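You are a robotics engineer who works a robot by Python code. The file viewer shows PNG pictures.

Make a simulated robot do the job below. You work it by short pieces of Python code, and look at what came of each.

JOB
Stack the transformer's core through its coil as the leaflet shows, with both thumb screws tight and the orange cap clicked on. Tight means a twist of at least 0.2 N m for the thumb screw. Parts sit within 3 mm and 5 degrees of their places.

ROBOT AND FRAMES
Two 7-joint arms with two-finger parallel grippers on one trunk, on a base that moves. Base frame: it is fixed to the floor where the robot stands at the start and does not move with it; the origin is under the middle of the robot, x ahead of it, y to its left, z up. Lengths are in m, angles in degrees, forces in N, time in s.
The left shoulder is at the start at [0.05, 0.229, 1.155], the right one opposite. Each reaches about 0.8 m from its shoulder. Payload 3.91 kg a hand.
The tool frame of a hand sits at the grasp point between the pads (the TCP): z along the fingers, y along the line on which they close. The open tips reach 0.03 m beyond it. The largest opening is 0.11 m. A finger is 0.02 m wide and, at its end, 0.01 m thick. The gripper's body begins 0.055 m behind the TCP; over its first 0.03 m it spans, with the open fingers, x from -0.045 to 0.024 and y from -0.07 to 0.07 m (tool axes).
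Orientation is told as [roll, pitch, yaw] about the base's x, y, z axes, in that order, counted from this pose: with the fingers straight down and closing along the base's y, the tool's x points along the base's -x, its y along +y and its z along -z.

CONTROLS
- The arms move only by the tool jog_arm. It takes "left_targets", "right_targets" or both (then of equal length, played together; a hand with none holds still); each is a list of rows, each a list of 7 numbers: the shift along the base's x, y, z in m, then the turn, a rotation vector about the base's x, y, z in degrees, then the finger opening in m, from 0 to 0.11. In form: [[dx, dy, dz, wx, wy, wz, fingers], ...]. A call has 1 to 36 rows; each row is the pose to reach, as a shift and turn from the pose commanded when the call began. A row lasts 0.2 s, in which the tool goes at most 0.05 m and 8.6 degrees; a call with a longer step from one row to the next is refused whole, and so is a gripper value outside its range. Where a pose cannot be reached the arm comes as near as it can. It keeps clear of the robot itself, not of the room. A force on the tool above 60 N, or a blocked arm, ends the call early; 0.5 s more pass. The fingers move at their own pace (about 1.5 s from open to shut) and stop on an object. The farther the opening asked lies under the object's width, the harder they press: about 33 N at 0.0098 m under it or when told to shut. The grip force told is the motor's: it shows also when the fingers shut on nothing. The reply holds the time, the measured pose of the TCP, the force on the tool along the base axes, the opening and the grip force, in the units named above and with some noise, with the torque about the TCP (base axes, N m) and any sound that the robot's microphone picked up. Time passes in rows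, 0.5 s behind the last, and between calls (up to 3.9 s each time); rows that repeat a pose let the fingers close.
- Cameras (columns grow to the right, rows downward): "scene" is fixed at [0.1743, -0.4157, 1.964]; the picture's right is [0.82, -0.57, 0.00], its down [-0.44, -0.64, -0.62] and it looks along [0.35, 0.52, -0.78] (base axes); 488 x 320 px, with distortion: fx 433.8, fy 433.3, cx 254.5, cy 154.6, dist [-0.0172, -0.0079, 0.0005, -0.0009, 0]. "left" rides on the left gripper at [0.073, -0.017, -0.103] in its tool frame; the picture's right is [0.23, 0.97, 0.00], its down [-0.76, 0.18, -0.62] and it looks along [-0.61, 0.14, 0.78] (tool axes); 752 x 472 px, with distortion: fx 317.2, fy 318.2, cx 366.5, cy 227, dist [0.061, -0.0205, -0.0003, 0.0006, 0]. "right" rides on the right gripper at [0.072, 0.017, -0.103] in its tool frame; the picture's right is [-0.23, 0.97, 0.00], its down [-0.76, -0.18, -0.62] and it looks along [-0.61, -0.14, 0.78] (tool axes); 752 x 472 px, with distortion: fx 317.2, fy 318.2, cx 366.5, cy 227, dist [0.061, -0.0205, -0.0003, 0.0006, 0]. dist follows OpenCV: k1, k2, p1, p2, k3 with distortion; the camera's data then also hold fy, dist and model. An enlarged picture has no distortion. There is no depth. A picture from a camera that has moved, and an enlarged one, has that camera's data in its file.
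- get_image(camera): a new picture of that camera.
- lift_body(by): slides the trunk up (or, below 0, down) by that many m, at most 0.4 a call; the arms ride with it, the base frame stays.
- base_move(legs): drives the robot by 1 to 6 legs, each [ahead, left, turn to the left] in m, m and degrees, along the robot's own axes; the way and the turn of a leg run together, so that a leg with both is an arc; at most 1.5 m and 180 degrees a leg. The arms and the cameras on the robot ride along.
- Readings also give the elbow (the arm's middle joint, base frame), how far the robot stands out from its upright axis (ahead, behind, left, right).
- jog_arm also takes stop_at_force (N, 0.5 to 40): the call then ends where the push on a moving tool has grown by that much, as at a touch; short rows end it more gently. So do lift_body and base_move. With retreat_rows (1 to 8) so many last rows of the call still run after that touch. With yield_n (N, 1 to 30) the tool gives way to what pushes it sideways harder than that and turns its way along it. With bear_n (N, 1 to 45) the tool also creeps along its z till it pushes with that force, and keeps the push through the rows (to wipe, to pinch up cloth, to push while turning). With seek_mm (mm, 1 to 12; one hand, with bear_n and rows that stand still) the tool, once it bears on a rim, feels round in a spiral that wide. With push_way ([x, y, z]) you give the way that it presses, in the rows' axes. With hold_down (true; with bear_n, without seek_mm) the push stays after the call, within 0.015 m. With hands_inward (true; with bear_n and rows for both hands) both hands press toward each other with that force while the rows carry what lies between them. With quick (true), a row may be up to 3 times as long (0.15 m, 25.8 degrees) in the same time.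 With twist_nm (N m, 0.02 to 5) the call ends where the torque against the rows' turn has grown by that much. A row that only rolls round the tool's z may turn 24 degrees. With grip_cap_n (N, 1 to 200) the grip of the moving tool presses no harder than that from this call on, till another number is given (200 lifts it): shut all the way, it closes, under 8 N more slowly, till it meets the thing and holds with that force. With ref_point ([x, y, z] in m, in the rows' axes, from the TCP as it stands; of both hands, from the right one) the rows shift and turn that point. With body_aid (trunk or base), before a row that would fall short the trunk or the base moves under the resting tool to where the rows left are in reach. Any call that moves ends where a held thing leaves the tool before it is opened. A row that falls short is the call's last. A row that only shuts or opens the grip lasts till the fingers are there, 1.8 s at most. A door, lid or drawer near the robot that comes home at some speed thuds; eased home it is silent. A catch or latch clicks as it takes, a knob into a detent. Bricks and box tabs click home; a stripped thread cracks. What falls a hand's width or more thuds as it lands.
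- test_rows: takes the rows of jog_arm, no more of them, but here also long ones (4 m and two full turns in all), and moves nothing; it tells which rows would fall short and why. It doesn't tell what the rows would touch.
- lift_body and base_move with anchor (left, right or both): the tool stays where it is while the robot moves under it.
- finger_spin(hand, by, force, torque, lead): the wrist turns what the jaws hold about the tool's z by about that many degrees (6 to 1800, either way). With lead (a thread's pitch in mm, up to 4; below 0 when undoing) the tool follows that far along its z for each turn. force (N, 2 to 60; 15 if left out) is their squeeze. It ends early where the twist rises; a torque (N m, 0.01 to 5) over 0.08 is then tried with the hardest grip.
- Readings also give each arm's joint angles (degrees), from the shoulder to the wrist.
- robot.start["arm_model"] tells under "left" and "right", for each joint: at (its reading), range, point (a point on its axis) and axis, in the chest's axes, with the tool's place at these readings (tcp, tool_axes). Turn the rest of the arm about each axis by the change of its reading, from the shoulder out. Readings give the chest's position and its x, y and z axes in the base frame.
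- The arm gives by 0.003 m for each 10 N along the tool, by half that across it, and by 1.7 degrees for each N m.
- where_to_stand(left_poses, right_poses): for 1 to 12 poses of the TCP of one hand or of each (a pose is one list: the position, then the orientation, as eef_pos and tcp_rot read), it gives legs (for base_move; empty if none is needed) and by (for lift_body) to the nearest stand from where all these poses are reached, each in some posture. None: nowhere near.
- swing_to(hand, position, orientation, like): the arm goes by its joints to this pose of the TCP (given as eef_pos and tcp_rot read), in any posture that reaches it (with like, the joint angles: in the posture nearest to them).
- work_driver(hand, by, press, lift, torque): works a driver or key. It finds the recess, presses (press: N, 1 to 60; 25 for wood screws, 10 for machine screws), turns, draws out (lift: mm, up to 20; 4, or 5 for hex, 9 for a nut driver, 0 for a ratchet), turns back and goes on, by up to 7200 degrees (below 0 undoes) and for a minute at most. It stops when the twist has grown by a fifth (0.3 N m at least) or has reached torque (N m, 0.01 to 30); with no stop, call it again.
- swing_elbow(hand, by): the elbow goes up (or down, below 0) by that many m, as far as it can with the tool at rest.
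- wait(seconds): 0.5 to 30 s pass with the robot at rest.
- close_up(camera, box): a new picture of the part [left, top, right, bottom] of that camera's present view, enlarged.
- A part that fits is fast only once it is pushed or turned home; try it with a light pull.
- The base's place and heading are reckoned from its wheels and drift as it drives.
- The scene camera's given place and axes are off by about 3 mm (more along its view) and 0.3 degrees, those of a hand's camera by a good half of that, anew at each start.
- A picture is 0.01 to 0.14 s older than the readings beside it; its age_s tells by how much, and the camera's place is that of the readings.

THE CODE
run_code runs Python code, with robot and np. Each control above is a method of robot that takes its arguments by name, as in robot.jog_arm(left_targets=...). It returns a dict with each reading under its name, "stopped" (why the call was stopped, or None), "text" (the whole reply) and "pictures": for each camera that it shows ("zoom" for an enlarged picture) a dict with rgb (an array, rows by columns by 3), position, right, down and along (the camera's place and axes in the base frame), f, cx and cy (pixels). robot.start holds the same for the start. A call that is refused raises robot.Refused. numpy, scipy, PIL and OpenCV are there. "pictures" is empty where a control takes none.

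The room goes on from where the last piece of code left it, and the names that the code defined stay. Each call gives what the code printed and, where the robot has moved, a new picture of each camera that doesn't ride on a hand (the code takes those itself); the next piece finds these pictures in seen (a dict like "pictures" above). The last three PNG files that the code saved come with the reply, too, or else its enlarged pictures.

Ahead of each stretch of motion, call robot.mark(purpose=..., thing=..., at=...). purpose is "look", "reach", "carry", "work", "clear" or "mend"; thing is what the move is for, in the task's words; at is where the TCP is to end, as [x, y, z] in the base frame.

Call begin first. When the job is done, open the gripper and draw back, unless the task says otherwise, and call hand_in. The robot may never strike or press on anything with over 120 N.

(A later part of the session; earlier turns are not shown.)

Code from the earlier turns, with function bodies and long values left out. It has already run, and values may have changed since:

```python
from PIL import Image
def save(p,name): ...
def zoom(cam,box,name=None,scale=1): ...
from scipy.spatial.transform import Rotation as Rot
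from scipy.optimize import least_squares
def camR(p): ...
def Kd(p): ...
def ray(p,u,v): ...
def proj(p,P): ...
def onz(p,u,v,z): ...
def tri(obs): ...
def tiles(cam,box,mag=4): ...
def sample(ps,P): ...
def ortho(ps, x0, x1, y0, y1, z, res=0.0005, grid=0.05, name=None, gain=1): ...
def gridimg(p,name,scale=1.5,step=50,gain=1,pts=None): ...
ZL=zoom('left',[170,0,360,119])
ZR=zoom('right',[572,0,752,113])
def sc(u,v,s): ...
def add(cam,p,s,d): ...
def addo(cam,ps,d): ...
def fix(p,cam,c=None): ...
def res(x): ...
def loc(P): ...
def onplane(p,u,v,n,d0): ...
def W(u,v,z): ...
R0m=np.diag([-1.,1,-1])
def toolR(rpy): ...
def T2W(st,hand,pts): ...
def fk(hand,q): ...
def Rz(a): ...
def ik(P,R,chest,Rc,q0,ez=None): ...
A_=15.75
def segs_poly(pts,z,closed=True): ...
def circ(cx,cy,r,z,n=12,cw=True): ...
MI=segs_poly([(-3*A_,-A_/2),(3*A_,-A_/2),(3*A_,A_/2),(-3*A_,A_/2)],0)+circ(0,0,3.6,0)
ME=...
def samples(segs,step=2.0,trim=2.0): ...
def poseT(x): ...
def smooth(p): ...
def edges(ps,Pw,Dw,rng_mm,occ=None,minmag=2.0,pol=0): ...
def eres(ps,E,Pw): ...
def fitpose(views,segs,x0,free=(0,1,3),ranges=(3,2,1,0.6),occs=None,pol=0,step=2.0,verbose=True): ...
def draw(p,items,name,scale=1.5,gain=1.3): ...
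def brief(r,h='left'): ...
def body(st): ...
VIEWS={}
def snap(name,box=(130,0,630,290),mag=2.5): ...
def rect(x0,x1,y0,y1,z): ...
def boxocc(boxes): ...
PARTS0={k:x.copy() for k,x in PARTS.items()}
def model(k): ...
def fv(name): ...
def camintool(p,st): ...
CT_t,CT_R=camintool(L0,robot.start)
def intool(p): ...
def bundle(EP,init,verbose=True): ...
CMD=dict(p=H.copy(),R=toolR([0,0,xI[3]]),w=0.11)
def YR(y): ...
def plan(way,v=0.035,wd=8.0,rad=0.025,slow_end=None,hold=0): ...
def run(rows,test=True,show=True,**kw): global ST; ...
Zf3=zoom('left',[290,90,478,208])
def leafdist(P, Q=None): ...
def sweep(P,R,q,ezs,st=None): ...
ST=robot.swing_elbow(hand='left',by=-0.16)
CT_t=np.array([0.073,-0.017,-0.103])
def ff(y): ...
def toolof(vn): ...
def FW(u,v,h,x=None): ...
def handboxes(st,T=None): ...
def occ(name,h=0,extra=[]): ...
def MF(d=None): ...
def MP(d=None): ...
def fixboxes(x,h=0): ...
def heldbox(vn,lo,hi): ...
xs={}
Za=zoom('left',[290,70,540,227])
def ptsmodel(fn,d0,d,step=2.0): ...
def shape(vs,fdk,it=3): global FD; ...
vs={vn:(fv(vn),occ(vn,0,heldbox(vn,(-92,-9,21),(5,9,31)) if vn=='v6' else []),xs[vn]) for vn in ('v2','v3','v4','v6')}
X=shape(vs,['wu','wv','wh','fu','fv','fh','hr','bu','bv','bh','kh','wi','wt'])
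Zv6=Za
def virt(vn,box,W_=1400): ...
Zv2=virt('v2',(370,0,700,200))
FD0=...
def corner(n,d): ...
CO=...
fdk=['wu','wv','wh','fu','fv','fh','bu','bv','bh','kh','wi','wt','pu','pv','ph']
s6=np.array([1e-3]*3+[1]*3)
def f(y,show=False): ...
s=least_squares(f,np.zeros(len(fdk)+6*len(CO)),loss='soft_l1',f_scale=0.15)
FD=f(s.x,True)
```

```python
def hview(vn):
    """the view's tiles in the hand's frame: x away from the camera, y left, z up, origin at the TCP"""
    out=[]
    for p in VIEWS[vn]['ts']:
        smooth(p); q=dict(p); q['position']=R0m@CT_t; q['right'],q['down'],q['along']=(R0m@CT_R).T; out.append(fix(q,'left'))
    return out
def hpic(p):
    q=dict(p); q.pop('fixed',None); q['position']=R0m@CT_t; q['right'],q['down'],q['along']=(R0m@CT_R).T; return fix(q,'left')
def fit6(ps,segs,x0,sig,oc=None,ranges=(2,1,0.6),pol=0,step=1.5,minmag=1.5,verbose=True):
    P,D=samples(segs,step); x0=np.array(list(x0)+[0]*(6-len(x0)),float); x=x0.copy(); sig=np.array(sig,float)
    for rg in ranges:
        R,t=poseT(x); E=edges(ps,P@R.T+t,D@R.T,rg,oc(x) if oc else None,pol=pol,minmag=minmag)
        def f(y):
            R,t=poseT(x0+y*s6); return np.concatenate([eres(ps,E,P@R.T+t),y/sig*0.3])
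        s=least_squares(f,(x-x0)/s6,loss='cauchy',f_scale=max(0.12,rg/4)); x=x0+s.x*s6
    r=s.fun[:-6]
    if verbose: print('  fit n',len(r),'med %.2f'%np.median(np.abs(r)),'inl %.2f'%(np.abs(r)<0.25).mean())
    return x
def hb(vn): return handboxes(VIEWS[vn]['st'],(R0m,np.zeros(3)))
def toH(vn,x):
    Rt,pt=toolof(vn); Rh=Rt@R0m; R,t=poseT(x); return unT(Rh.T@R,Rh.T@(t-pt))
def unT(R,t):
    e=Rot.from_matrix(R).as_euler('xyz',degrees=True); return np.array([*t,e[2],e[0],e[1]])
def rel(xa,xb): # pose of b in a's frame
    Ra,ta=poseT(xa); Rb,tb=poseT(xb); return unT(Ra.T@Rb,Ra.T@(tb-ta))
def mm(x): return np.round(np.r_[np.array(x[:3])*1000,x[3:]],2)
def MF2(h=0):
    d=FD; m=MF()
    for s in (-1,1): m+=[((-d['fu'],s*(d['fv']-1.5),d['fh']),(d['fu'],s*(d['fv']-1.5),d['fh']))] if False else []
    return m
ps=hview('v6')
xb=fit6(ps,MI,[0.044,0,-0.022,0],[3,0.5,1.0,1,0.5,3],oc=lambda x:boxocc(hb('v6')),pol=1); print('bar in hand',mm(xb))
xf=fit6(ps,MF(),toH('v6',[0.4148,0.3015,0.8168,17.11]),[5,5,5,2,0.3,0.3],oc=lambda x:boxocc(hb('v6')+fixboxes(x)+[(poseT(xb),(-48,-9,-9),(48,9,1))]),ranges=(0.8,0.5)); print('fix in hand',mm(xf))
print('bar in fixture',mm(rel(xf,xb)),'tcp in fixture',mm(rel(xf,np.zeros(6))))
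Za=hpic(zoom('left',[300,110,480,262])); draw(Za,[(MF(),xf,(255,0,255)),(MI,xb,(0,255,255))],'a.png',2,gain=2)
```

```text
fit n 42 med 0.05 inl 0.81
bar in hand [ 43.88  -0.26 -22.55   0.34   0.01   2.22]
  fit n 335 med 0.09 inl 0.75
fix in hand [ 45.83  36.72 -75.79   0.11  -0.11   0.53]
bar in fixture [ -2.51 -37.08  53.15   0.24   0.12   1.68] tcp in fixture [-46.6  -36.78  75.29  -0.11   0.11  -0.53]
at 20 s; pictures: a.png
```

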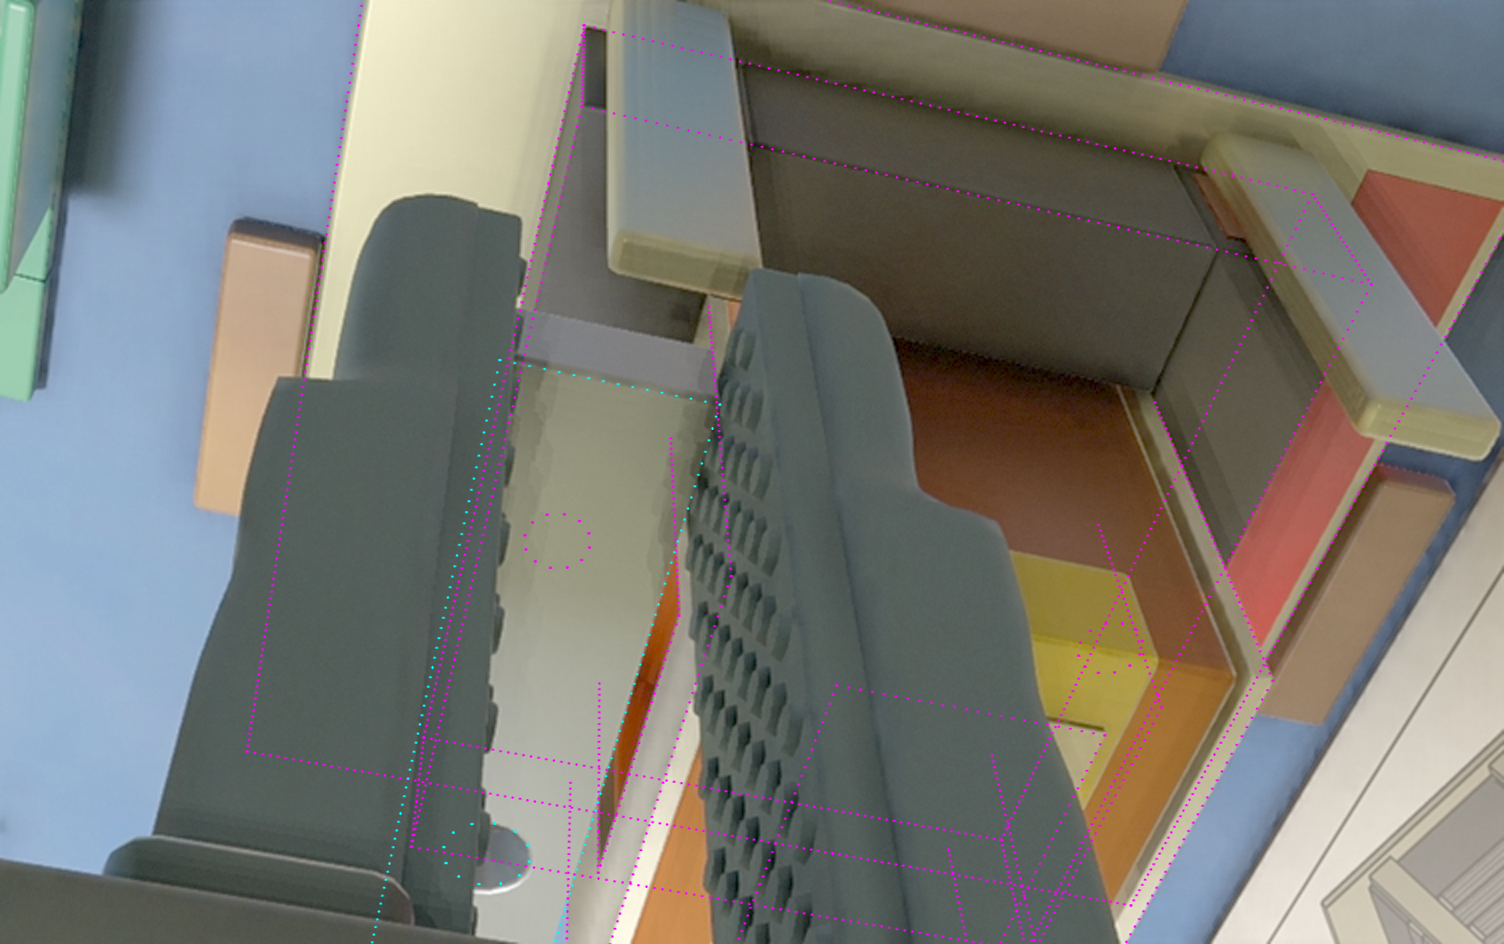

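```python
MIn=[((-3*A_,A_/2,0),(-3*A_,-A_/2,0)),((3*A_,A_/2,0),(-3*A_,A_/2,0)),((-3*A_,-A_/2,0),(3*A_,-A_/2,0))]+circ(0,0,3.5,0)
def hbt(vn):
    T=(R0m,np.zeros(3)); w=VIEWS[vn]['st']['left_gripper_width']*500; b=[(T,(-50,-75,-120),(25,75,-54))]
    for s in (-1,1):
        y0,y1=sorted((s*(w+0.3),s*(w+18))); b.append((T,(-10.3,y0,-60),(10.3,y1,30)))
    return b
for vn,z in (('v3',-0.0453),('v4',-0.02156),('v5',-0.02273),('v6',-0.02273)):
    ps=hview(vn); P,D=samples(MIn,0.8,1.0); x=np.array([0.044,0,z,0,0,0])
    x=fit6(ps,MIn,x,[3,3,0.01,2,0.01,0.01],oc=lambda x:boxocc(hbt(vn)),pol=1,step=0.8,verbose=False)
    xa=fit6(ps,MIn[:1],x,[3,0.01,0.01,0.01,0.01,0.01],oc=lambda x:boxocc(hbt(vn)),pol=1,step=0.5,verbose=False)
    xh=fit6(ps,circ(0,0,3.5,0,24),x,[3,1,0.01,0.01,0.01,0.01],oc=lambda x:boxocc(hbt(vn)),pol=0,step=0.5,verbose=False)
    print(vn,mm(x),'end says',mm(xa)[0],'hole says',mm(xh)[:2])
a5=virt('v5',(330,140,430,270),600); a6=virt('v6',(330,140,430,270),600)
Image.fromarray((255*(np.hstack([a5['rgb'],a6['rgb']])/255.)**.5).astype(np.uint8)).save('a.png')
```

```text
v3 [ 44.76   0.5  -45.3    0.04   0.     0.  ] end says 44.76 hole says [44.42  0.76]
v4 [ 43.63  -0.06 -21.56   0.06   0.     0.  ] end says 43.65 hole says [43.28 -0.11]
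v5 [ 44.41  -0.26 -22.73  -0.1   -0.     0.  ] end says 44.43 hole says [44.13 -0.05]
v6 [ 44.98  -0.23 -22.73  -0.11   0.     0.  ] end says 44.98 hole says [44.11 -0.05]
at 20 s; pictures: a.png
```

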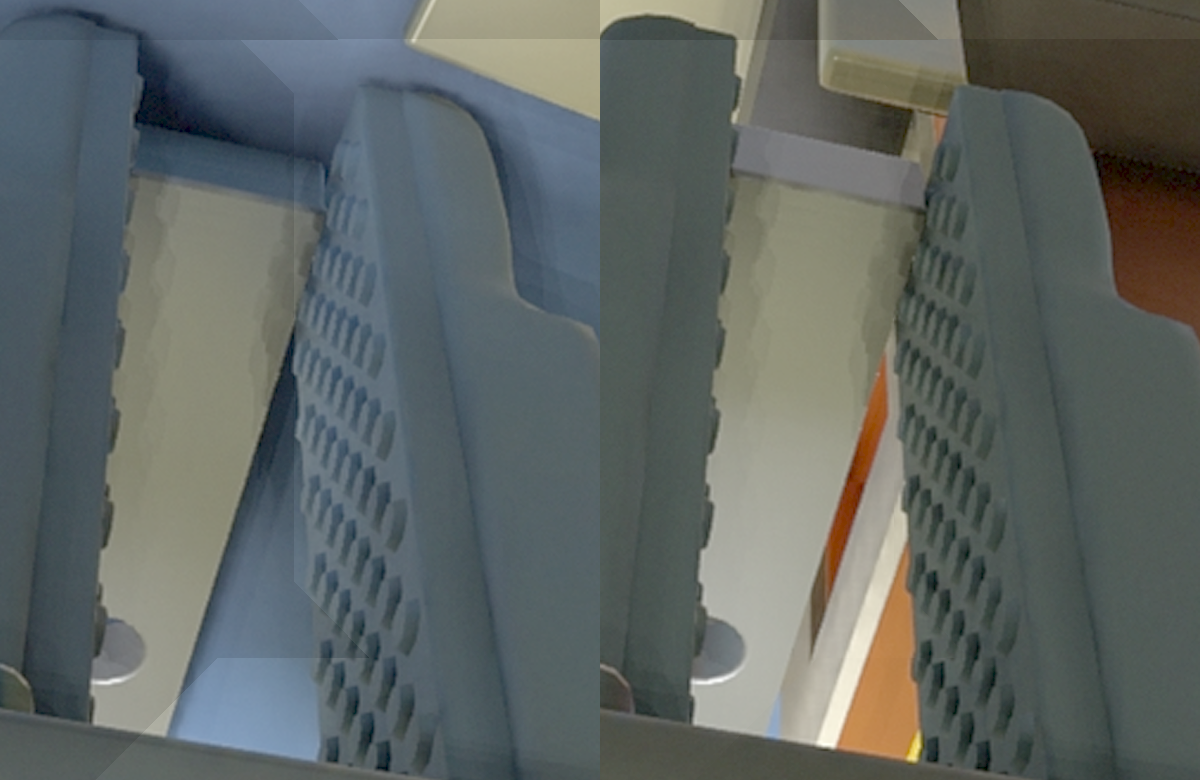

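```python
def fixH(vn,x0,extra=[],h=0,ranges=(1.5,0.8,0.5),tilt=0.04,segs=None,verbose=True):
    ps=hview(vn)
    return fit6(ps,segs or MF(),x0,[5,5,5,2,tilt,tilt],oc=lambda x:boxocc(hb(vn)+fixboxes(x,h)+extra),ranges=ranges,verbose=verbose)
xb=np.array([0.04415,-0.0001,-0.02273,-0.1,0,0]); barbox=[(poseT(xb),(-48,-9,-9),(48,9,1))]
xm=toH('v6',[0.4148,0.3015,0.8168,17.11,-0.04,0.03]); print('manual',mm(xm)); xm[4:]=0
xf=fixH('v6',xm,barbox,ranges=(0.8,0.5)); print('auto',mm(xf)); print('bar in fixture',mm(rel(xf,xb)))
def goal(xf,xp,want):
    """world pose to command so that the held part (xp in the hand) stands at want (mm, deg) in the fixture (xf in the hand)"""
    Rf,tf=poseT(xf); Rh=CMD['R']@R0m; yaw=np.degrees(np.arctan2(Rh[1,0],Rh[0,0]))
    dy=(xf[3]+want[3]-xp[3]+180)%360-180; tgt=tf+Rf@np.array(want[:3])/1000
    return CMD['p']+Rh@(tgt-Rz(dy)@xp[:3]),Rz(dy)@CMD['R']
def hpose():  # commanded hand pose as a world x-vector
    return unT(CMD['R']@R0m,CMD['p'])
def comp(xa,xb):
    Ra,ta=poseT(xa); Rb,tb=poseT(xb); return unT(Ra@Rb,ta+Ra@tb)
FC=comp(hpose(),xf); print('fixture in command frame',FC)
p,R=goal(xf,xb,(0,-32,46.5,0)); print((p-CMD['p'])*1000)
robot.mark(purpose='carry',thing='first I bar to the right side of the coil (step 2)',at=list(FW(-44,-31.5,31)))
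r=run(plan([(p,R,0)],v=0.005))
v=snap('v7',(250,30,600,290))
xf=fixH('v7',rel(hpose(),FC),barbox); print('fix in hand',mm(xf)); print('bar in fixture',mm(rel(xf,xb)))
Za=hpic(zoom('left',[300,110,480,223])); draw(Za,[(MF(),xf,(255,0,255)),(MP(),xf,(255,255,0)),(MI,xb,(0,255,255))],'a.png',2,gain=2)
```

```text
manual [ 46.16  36.87 -76.37  -0.04   0.05   0.11]
  fit n 335 med 0.09 inl 0.75
auto [ 45.83  36.72 -75.79   0.11  -0.11   0.53]
bar in fixture [ -2.24 -36.91  52.98  -0.21   0.11  -0.53]
fixture in command frame [ 0.4159  0.3014  0.8167 17.0308 -0.1061  0.5284]
[ 0.6917  5.1697 -6.507 ]
t 21.3 stop None pos [0.3834, 0.2596, 0.8851] loc [-38.7 -33.7 885.1] rot [-0.1, 0.0, 17.2] F [0.4, -0.1, -1.0] T [-0.04, 0.03, 0.0] w 0.0153 g 18.3
   q [69.6, 108.3, -125.7, 140.1, 45.7, -52.5, 80.6] elbow [ -90.  189. 1269.] chest [0.1313, -0.054, 1.2504]
   rows 3 meas-cmd [-0.1  1.5 -0.9]
   NOTE ["left joints allow a turn about the tool's z of: [270.0, -110.0]"]
  fit n 309 med 0.09 inl 0.79
fix in hand [ 43.31  32.64 -69.16   0.09  -0.11   0.53]
bar in fixture [  0.36 -32.83  46.38  -0.2    0.11  -0.53]
at 21 s; pictures: scene, a.png
```

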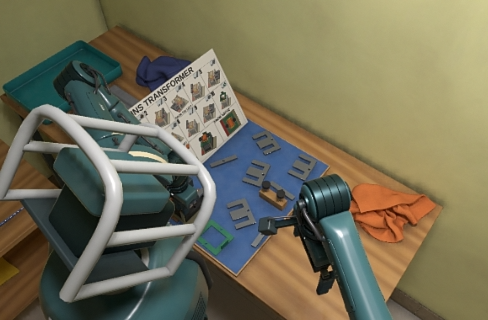

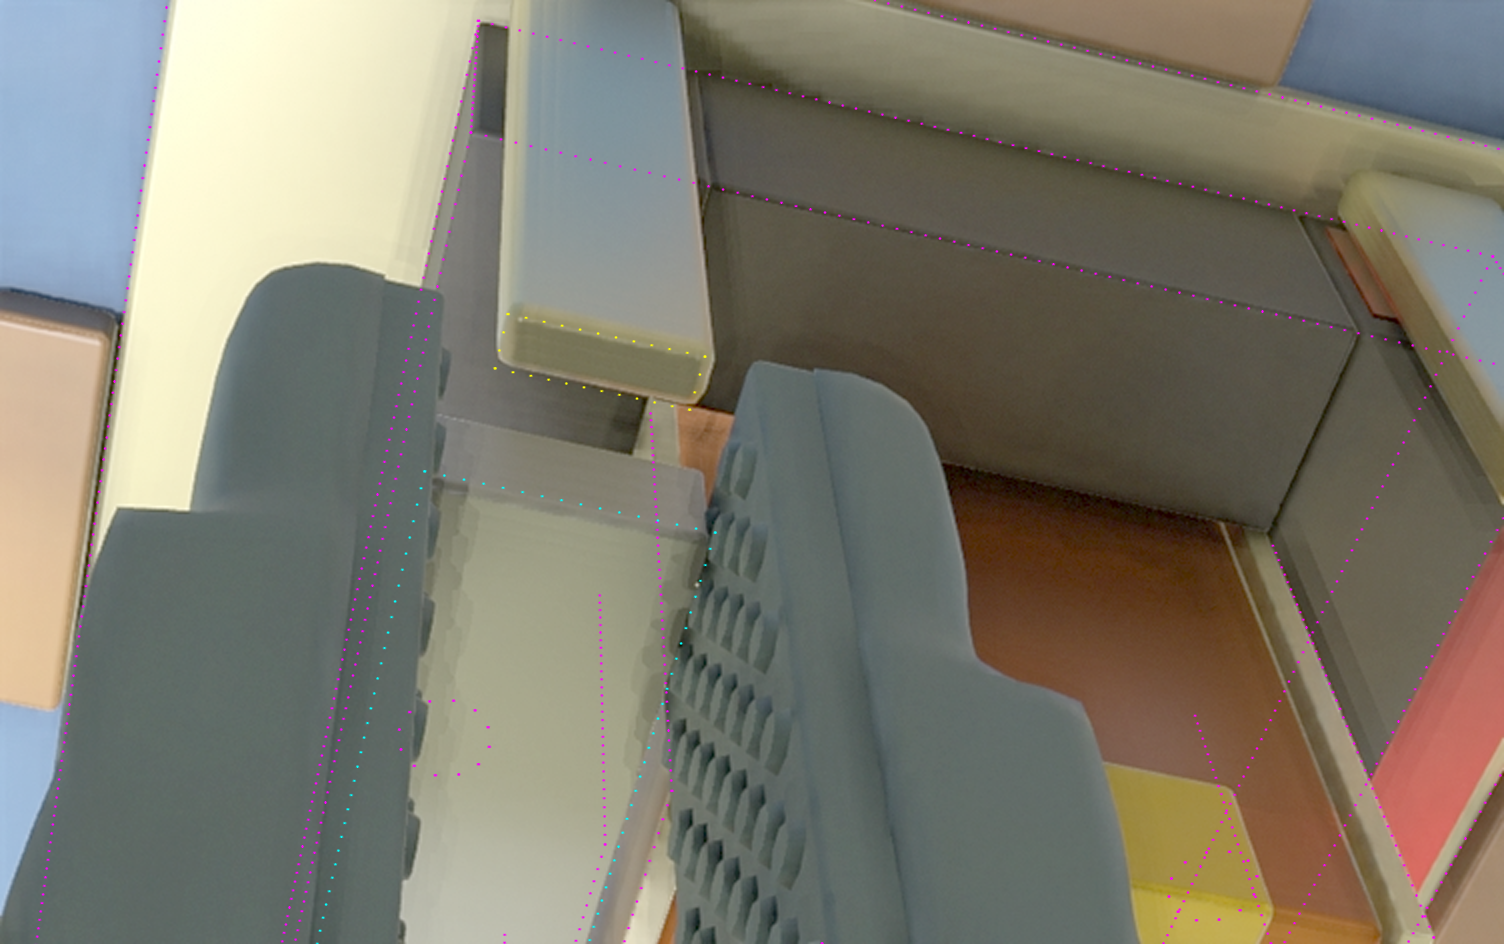

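```python
def fit6(ps,segs,x0,sig,oc=None,ranges=(2,1,0.6),pol=0,step=1.5,minmag=1.5,verbose=True,mean=None):
    P,D=samples(segs,step); x0=np.array(list(x0)+[0]*(6-len(x0)),float); x=x0.copy(); sig=np.array(sig,float)
    for rg in ranges:
        R,t=poseT(x); E=edges(ps,P@R.T+t,D@R.T,rg,oc(x) if oc else None,pol=pol,minmag=minmag); c=max(0.12,rg/4)
        if len(E)<4: print('few edges',len(E)); return x
        def f(y):
            R,t=poseT(x0+y*s6); r=eres(ps,E,P@R.T+t); return np.concatenate([np.sign(r)*c*np.sqrt(np.log1p((r/c)**2)),y/sig*0.5])
        s=least_squares(f,(x-x0)/s6); x=x0+s.x*s6
    R,t=poseT(x); r=eres(ps,E,P@R.T+t)
    if verbose: print('  fit n',len(r),'med %.2f'%np.median(np.abs(r)),'inl %.2f'%(np.abs(r)<0.25).mean())
    return x
x0=xf.copy(); x0[4:]=0
for nm,sg in (('all',MF()),('no base',MF()[:-4])):
    xf=fixH('v7',x0,barbox,segs=sg); print(nm,'fix in hand',mm(xf),'bar in fixture',mm(rel(xf,xb)))
Rf,tf=poseT(xf)
def inF(p,u,v,s,h,xf):
    Rf,tf=poseT(xf); o,w=ray(p,*sc(u,v,s)); o=Rf.T@(o-tf); w=Rf.T@w; return np.round((o+w*(h/1000-o[2])/w[2])*1000,2)
hbar=rel(xf,xb)[2]*1000
print('post top',[inF(Za,*q,2,35.2,xf) for q in [(498,357),(505,366),(696,404),(713,358),(520,318)]])
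print('bar bottom edge',[inF(Za,*q,2,hbar-8,xf) for q in [(445,417),(700,469)]],'top',[inF(Za,*q,2,hbar,xf) for q in [(450,484),(704,535)]])
print('finger tips',[inF(Za,*q,2,hbar-7.27,xf) for q in [(443,291),(757,361)]])
```

```text
fit n 310 med 0.12 inl 0.81
all fix in hand [ 43.41  32.77 -69.58   0.12   0.     0.  ] bar in fixture [  0.67 -32.87  46.86  -0.22  -0.    -0.  ]
  fit n 164 med 0.10 inl 0.88
no base fix in hand [ 43.03  32.35 -68.44  -0.19  -0.     0.  ] bar in fixture [  1.23 -32.45  45.71   0.09   0.    -0.  ]
post top [array([-48.24, -37.14,  35.2 ]), array([-47.81, -36.65,  35.2 ]), array([-48.04, -25.79,  35.2 ]), array([-50.92, -25.6 ,  35.2 ]), array([-50.76, -36.47,  35.2 ])]
bar bottom edge [array([-45.27, -39.41,  37.71]), array([-45.46, -24.96,  37.71])] top [array([-45.57, -38.93,  45.71]), array([-45.73, -25.16,  45.71])]
finger tips [array([-52.76, -41.07,  38.44]), array([-52.76, -23.81,  38.44])]
at 21 s; pictures: none, as the robot has not moved
```

```python
p3=hpic(Zf3)
for t_ in (7,7.5,8): print(t_,onz(p3,*sc(630,473,2),-0.0453)*1000,onz(p3,*sc(630,423,2),-0.0453-t_/1000)*1000)
a=virt('v3',(345,130,395,165),700); b=virt('v4',(345,135,395,170),700)
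c=zoom('left',[320,125,445,204]); gridimg(c,'b.png',2,gain=1.6); Zc=hpic(c)
Image.fromarray((255*(np.hstack([a['rgb'],b['rgb']])/255.)**.6).astype(np.uint8)).save('a.png')
```

```text
7 [ -2.4856   0.4653 -45.3   ] [ -2.6787   0.4521 -52.3   ]
7.5 [ -2.4856   0.4653 -45.3   ] [ -2.4642   0.5056 -52.8   ]
8 [ -2.4856   0.4653 -45.3   ] [ -2.2497   0.5591 -53.3   ]
at 21 s; pictures: b.png, a.png
```

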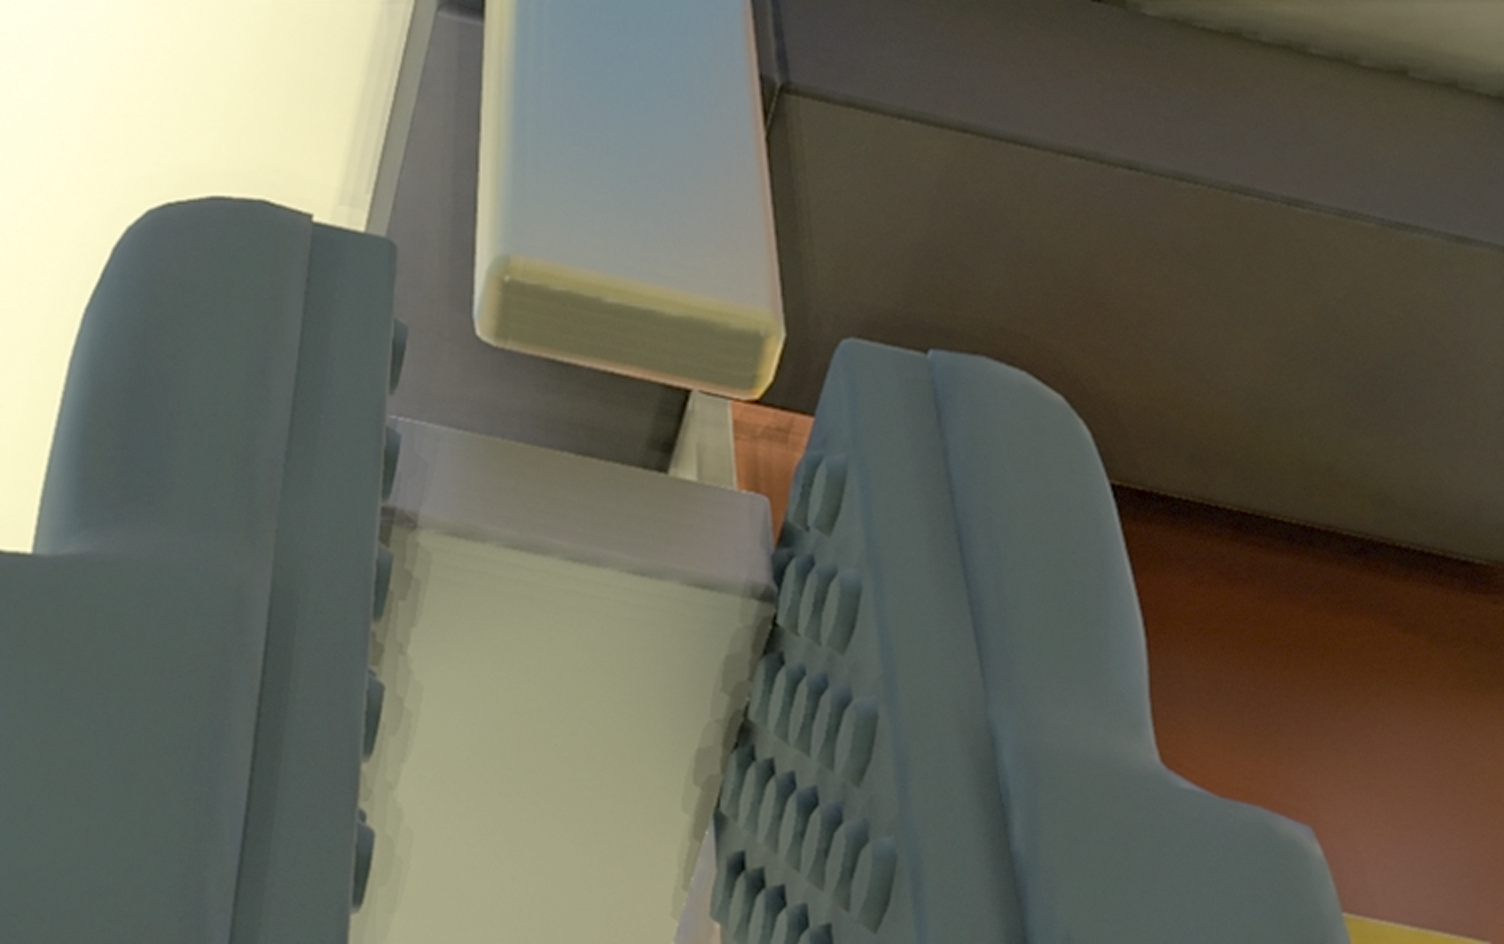

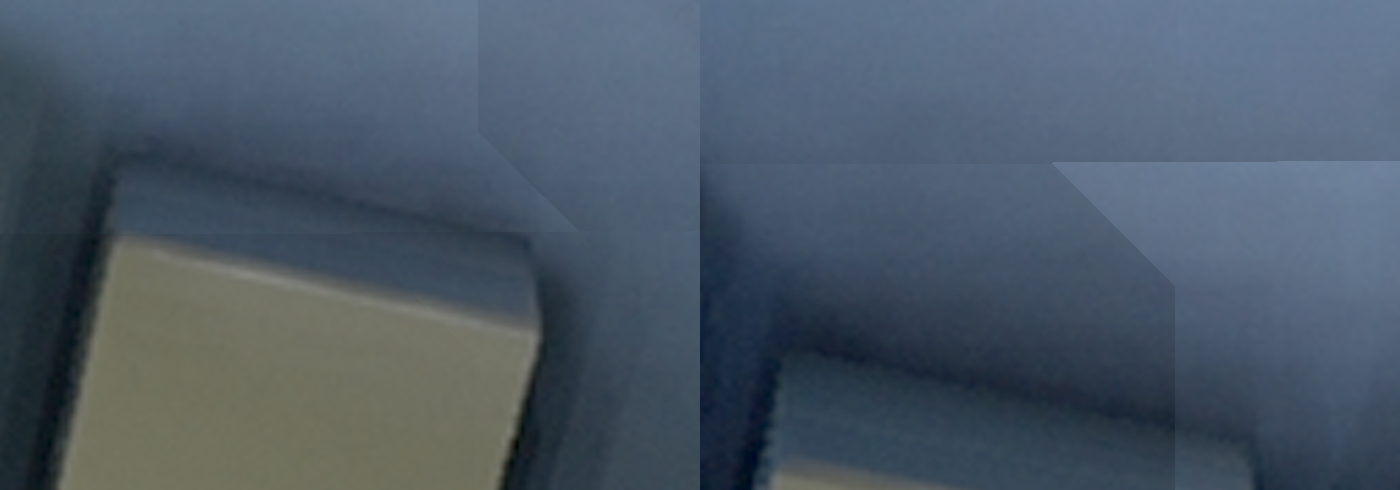

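```python
xb=np.array([0.04435,-0.0001,-0.02273,-0.1,0,0])
xf=fixH('v7',x0,barbox); FC=comp(hpose(),xf)
def run(rows,test=True,show=True,**kw):
    global ST
    if test:
        t=robot.test_rows(left_targets=rows)
        if not t['text'].startswith('every row'): print('TEST:',t['text']); return None
    r=robot.jog_arm(left_targets=rows,**kw); ST=r; last=np.array(rows[-1],float)
    if r['stopped']:
        import re
        m=re.search(r'row (\d+)',r['stopped']); k=int(m.group(1))-1 if m else len(rows)-1
        A=np.array([[0]*6+[CMD['w']]]+[list(q) for q in rows],float); d=np.array(r['left_eef_pos'])-CMD['p']
        cand=np.concatenate([A[j]+(A[j+1]-A[j])*np.linspace(0,1,11)[:,None] for j in range(max(0,k-4),min(len(rows),k+1))])
        last=cand[np.argmin(np.linalg.norm(cand[:,:3]-d,axis=1))]; last[6]=A[min(k+1,len(rows))][6]
    CMD['p']=CMD['p']+last[:3]; CMD['R']=Rot.from_rotvec(last[3:6],degrees=True).as_matrix()@CMD['R']; CMD['w']=float(last[6])
    if show:
        brief(r); print('   rows',len(rows),'meas-cmd',np.round((np.array(r['left_eef_pos'])-CMD['p'])*1000,1))
        ex=[l for l in r['text'].split('\n') if not l.startswith(('time','left_','right_','trunk','robot x','stands','chest','left joints','stopped in'))]
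        if ex: print('   NOTE',ex)
    return r
p,R=goal(xf,xb,(0,-31.9,9.8,0)); p1=p.copy(); p1[2]=CMD['p'][2]-0.001; print((p-CMD['p'])*1000)
r=run(plan([(p1,R,0),(p,R,0)],v=[0.002,0.004],rad=0),stop_at_force=3)
v=snap('v8',(250,30,600,290))
xf=fixH('v8',rel(hpose(),FC),barbox); print('fix in hand',mm(xf)); print('bar in fixture',mm(rel(xf,xb)))
Za=hpic(zoom('left',[310,100,470,200])); draw(Za,[(MF(),xf,(255,0,255)),(MI,xb,(0,255,255))],'a.png',2,gain=2)
```

```text
fit n 310 med 0.12 inl 0.81
[ -1.0688   0.5025 -37.0551]
t 24.0 stop None pos [0.3826, 0.2589, 0.8473] loc [-39.7 -34.1 847.3] rot [-0.1, 0.0, 17.2] F [-0.6, 0.2, 0.0] T [-0.02, 0.07, 0.02] w 0.0153 g 17.9
   q [62.3, 99.6, -126.1, 134.4, 37.9, -46.1, 90.6] elbow [ -47.  170. 1258.] chest [0.1325, -0.0541, 1.2511]
   rows 11 meas-cmd [ 0.2  0.3 -1.6]
  fit n 232 med 0.11 inl 0.71
fix in hand [ 44.7   31.96 -31.71  -0.14   0.01   0.01]
bar in fixture [ -0.27 -32.06   8.99   0.04  -0.01  -0.01]
at 24 s; pictures: scene, a.png
```

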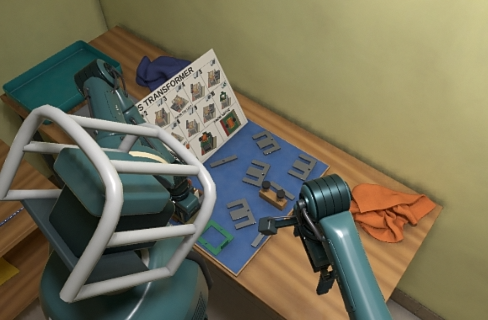

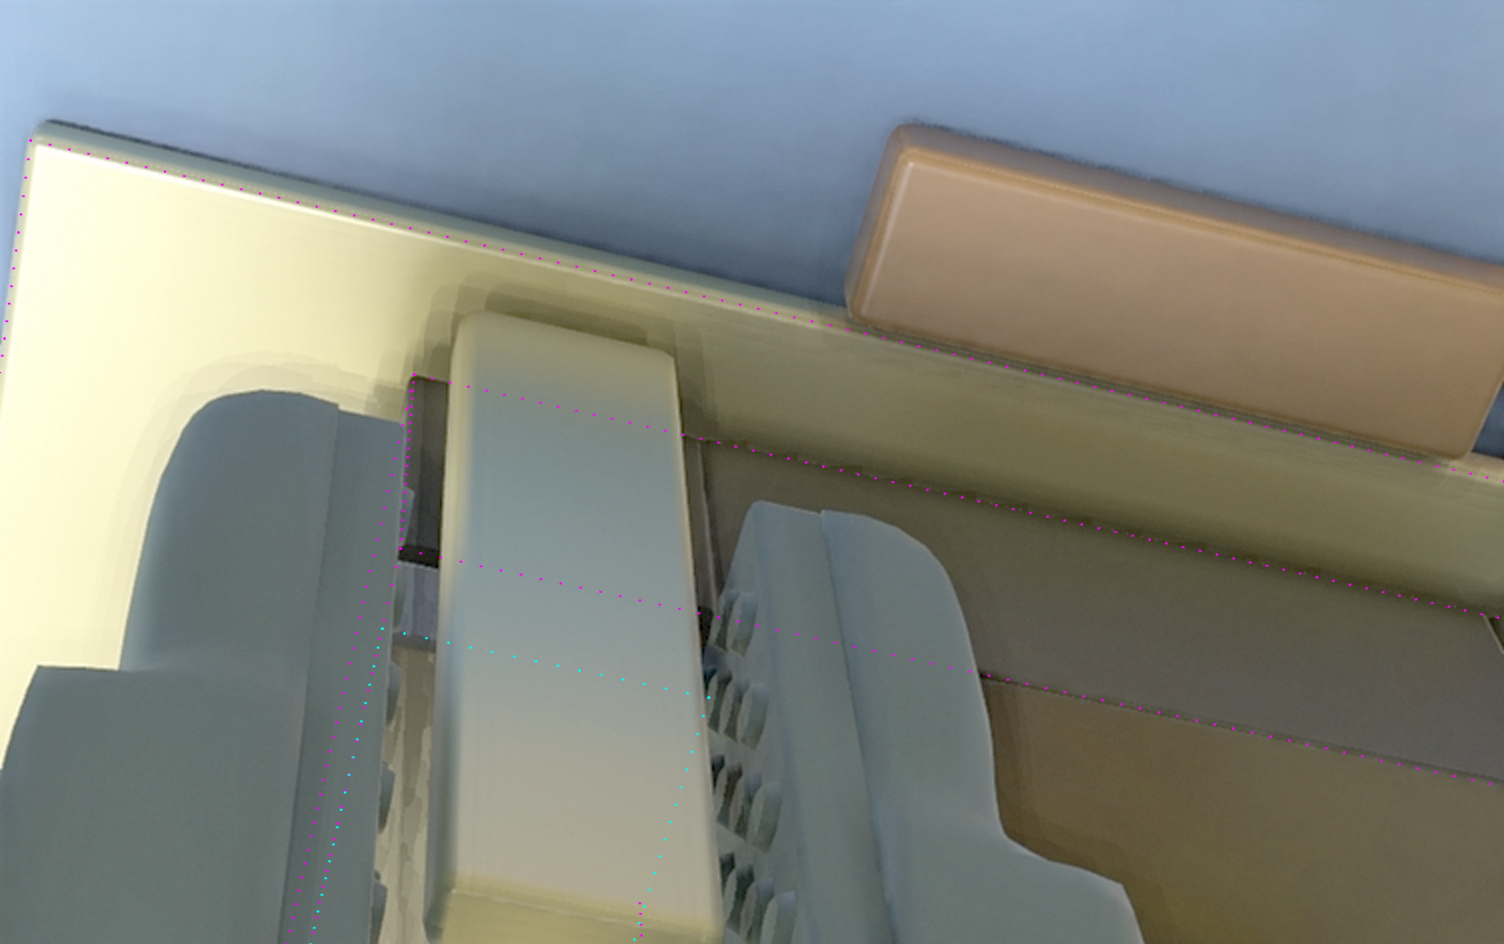

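```python
FC=comp(hpose(),xf)
p,R=goal(xf,xb,(0,-31.4,7.2,0)); print((p-CMD['p'])*1000)
r=run(plan([(p,R,0)],v=0.0007),stop_at_force=2)
v=snap('v9',(250,30,600,290))
xf=fixH('v9',rel(hpose(),FC),barbox); print('bar in fixture',mm(rel(xf,xb)))
Za=hpic(zoom('left',[310,100,470,200])); draw(Za,[(MF(),xf,(255,0,255)),(MI,xb,(0,255,255))],'a.png',1.5,gain=2)
```

```text
[ 0.0555  0.7415 -1.7861]
t 25.4 stop stopped in row 4 (left hand): the force on the tool changed by as much as was asked; the commanded pose now lies on the row's line, as far along as the tool got pos [0.3817, 0.2596, 0.8472] loc [-40.4 -33.2 847.2] rot [-0.1, -0.1, 17.2] F [0.9, 0.3, -0.4] T [-0.01, -0.02, 0.0] w 0.0153 g 17.8
   q [62.1, 99.7, -126.1, 134.2, 37.9, -45.9, 90.5] elbow [ -47.  170. 1258.] chest [0.1324, -0.0542, 1.2511]
   rows 4 meas-cmd [-0.8  0.2  0.1]
  fit n 261 med 0.14 inl 0.71
bar in fixture [ -0.04 -31.08   8.58  -0.06  -0.01  -0.01]
at 25 s; pictures: scene, a.png
```

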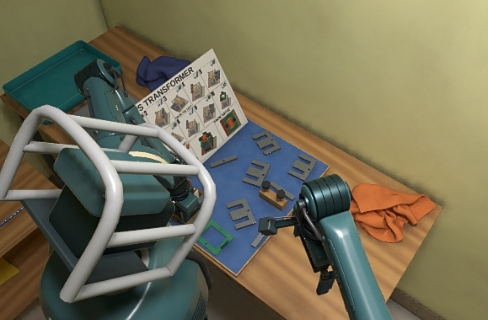

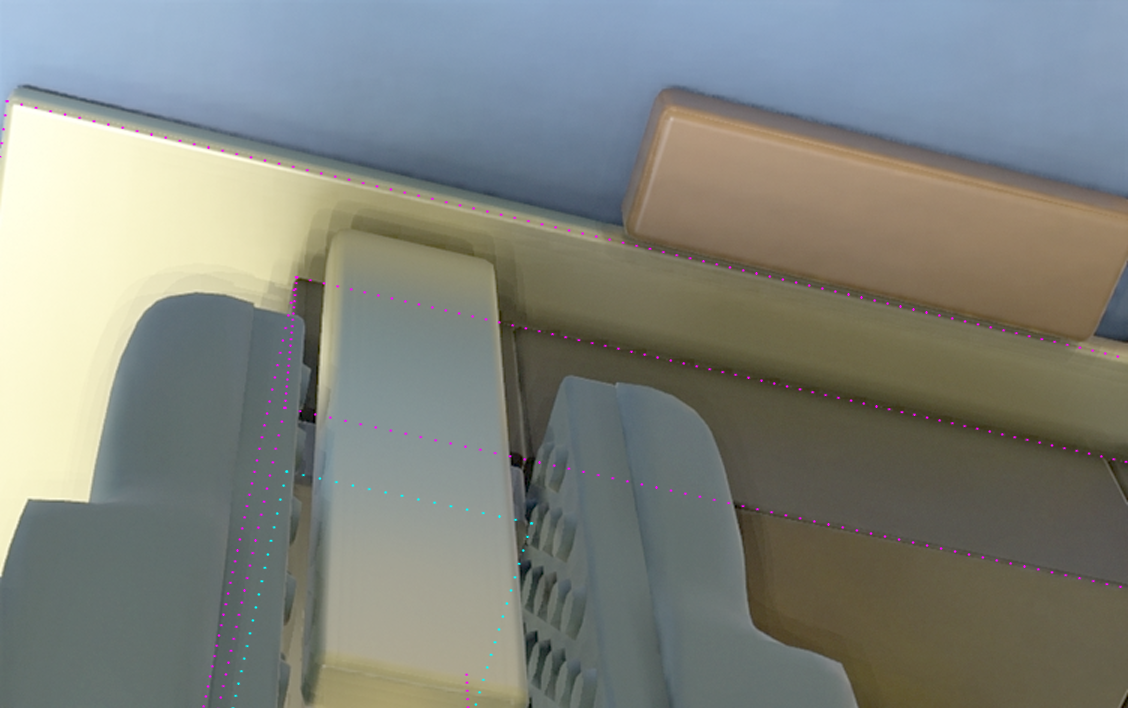

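```python
FC=comp(hpose(),xf); print(FC)
def FW(u,v,h): 
    R,t=poseT([*FC[:4]]); return t+R@np.array([u,v,h])/1000
robot.mark(purpose='clear',thing='first I bar',at=list(FW(-44,-50,100)))
p0=CMD['p'].copy()
rows=[[0,0,0,0,0,0,0.024]]; CMD['w']=0.024
rows+=plan([(p0+[0,0,0.042],CMD['R'],0.024),(FW(-44,-50,100),CMD['R'],0.06)],v=[0.014,0.02],rad=0.008)
r=run(rows)
v=snap('v10',(250,30,650,290))
xf=fixH('v10',rel(hpose(),FC),[]); print('fix in hand',mm(xf))
xi=fit6(hview('v10'),MI,comp(xf,np.array([0,-0.0312,0.008,0,0,0])),[2,2,0.01,2,0.01,0.01],oc=lambda x:boxocc(hb('v10')+fixboxes(xf)),pol=1); print('bar',mm(rel(xf,xi)))
Za=hpic(zoom('left',[310,80,560,237])); draw(Za,[(MF(),xf,(255,0,255)),(MI,xi,(0,255,255))],'a.png',2,gain=1.7)
```

```text
[ 0.4156  0.3022  0.8158 17.2694  0.0114  0.0123]
TEST: left hand would fall short: row 7 (row 7: joint 4 at its end (1 is at the shoulder); short by 0.01 m and 0.0 degrees; the last pose is in reach with the trunk moved by -0.3 m; with body_aid the robot looks for a place from which the rows are in reach)
  fit n 265 med 0.14 inl 0.70
fix in hand [ 44.37  31.05 -31.51   0.12   0.02   0.02]
  fit n 23 med 0.10 inl 1.00
bar [  0.43 -31.12   8.     1.21  -0.     0.  ]
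at 25 s; pictures: scene, a.png
```

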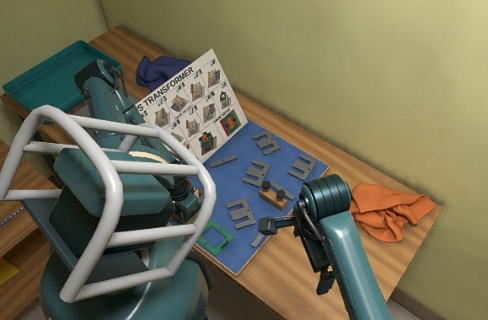

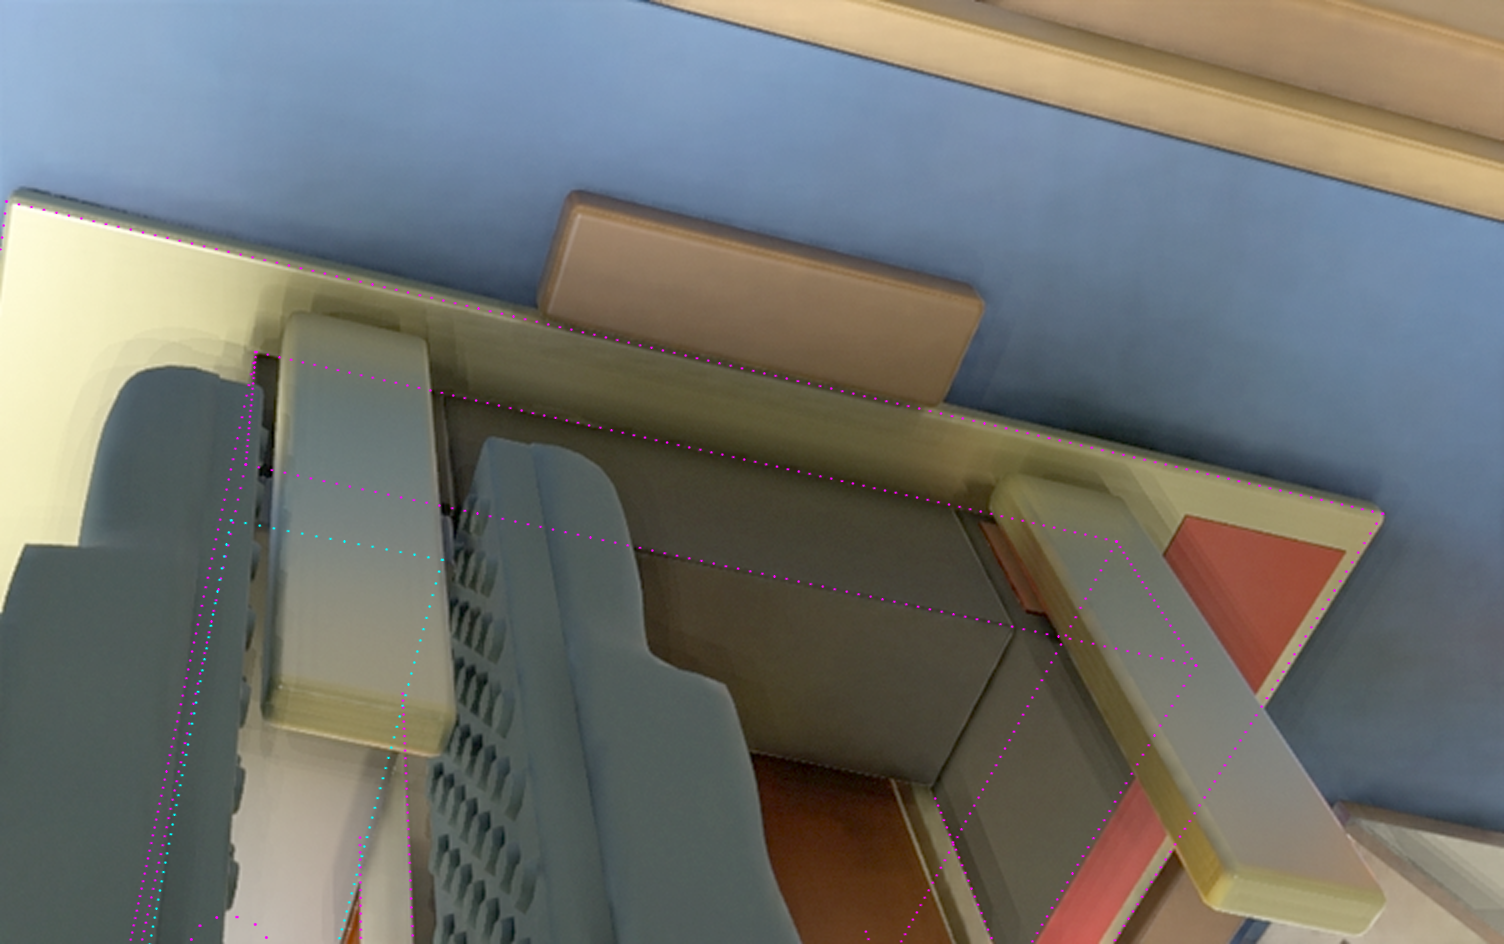

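```python
CMD['w']=0.024
rows=[[0,0,0,0,0,0,0.024]]+plan([(p0+[0,0,0.042],CMD['R'],0.024),(FW(-40,-52,78),CMD['R'],0.05)],v=[0.014,0.015],rad=0.004)
robot.mark(purpose='clear',thing='first I bar',at=list(FW(-40,-52,78)))
r=run(rows)
assert r
v=snap('v10',(250,30,650,290))
xf=fixH('v10',rel(hpose(),FC),[],h=0); print('fix in hand',mm(xf))
xi=fit6(hview('v10'),MI,comp(xf,np.array([0,-0.0312,0.008,0,0,0])),[2,2,0.01,2,0.01,0.01],oc=lambda x:boxocc(hb('v10')+fixboxes(xf)),pol=1,ranges=(1,0.6)); print('bar',mm(rel(xf,xi)))
Za=hpic(zoom('left',[310,80,560,237])); draw(Za,[(MF(),xf,(255,0,255)),(MI,xi,(0,255,255))],'a.png',2,gain=1.7)
```

```text
t 27.5 stop None pos [0.3918, 0.2412, 0.8939] loc [-36.2 -53.7 893.9] rot [-0.1, -0.1, 17.2] F [0.2, -0.8, 0.5] T [-0.05, -0.01, 0.02] w 0.05 g 0.1
   q [63.0, 104.2, -117.2, 141.9, 46.5, -54.4, 85.9] elbow [ -70.  178. 1270.] chest [0.1324, -0.0542, 1.2511]
   rows 7 meas-cmd [-1.1  0.6  0.1]
  fit n 569 med 0.14 inl 0.77
fix in hand [ 40.27  52.41 -77.51  -0.04   0.02   0.02]
  fit n 108 med 0.04 inl 0.77
bar [  0.42 -31.21   8.    -0.2    0.    -0.  ]
at 28 s; pictures: scene, a.png
```

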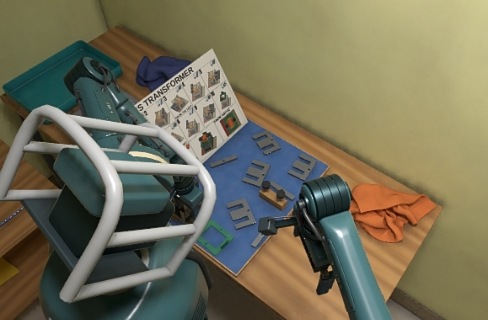

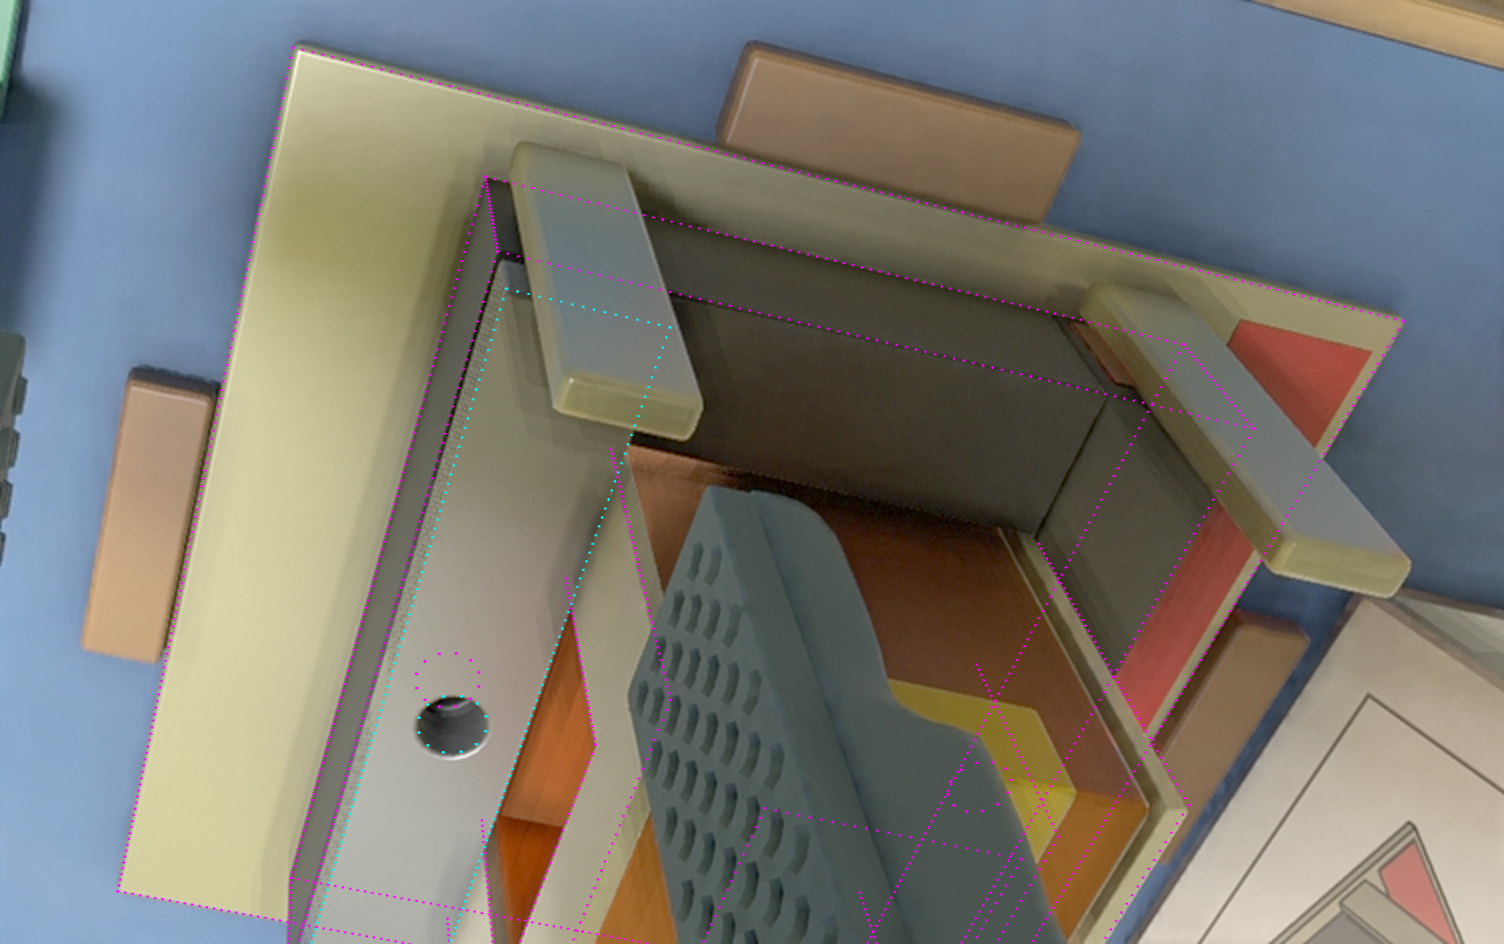

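```python
FC=comp(hpose(),xf); print(FC)
def Egrip(x,z):
    R,t=poseT(x); p=t+R@np.array([0,-0.0009,0]); p[2]=z; return p,(x[3]-90+180)%360-180
xE=np.array([0.5588,0.1765,0.801,76.35,0,0])
pE,yE=Egrip(xE,0.848)
robot.mark(purpose='reach',thing='first E plate (step 3)',at=[pE[0],pE[1],0.824])
r=run(plan([(FW(5,-125,80),5,0.09),(pE+[0,0,0.02],yE,0.11),(pE,yE,0.11)],v=[0.03,0.03,0.015],rad=[0.04,0.015]))
assert r
v=snap('v11',(170,0,620,270))
xe=fit6(hview('v11'),ME,rel(hpose(),xE),[5,5,3,3,0.04,0.04],oc=lambda x:boxocc(hb('v11')),pol=1,ranges=(3,1.5,0.6)); print('E in hand',mm(xe),'cmd frame',comp(hpose(),xe))
Za=hpic(zoom('left',[200,0,600,251])); draw(Za,[(ME,xe,(255,0,255))],'a.png',2,gain=1.2)
```

```text
[ 0.4157  0.3027  0.8163 17.2698  0.0213  0.0182]
t 29.8 stop None pos [0.5586, 0.1767, 0.8477] loc [ 103.6 -165.3  847.7] rot [-0.1, -0.2, -13.4] F [0.0, -0.4, 0.0] T [-0.03, 0.0, 0.02] w 0.1094 g 0.1
   q [70.3, 73.0, -109.9, 111.9, 67.3, -56.9, 51.5] elbow [  50.   78. 1204.] chest [0.1324, -0.0541, 1.2507]
   rows 9 meas-cmd [-1.1  0.4 -0.3]
  fit n 310 med 0.06 inl 0.81
E in hand [ -0.38  -0.04 -46.7   89.48   0.    -0.  ] cmd frame [ 0.5593  0.1763  0.8013 75.8277  0.0046 -0.0006]
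at 30 s; pictures: scene, a.png
```

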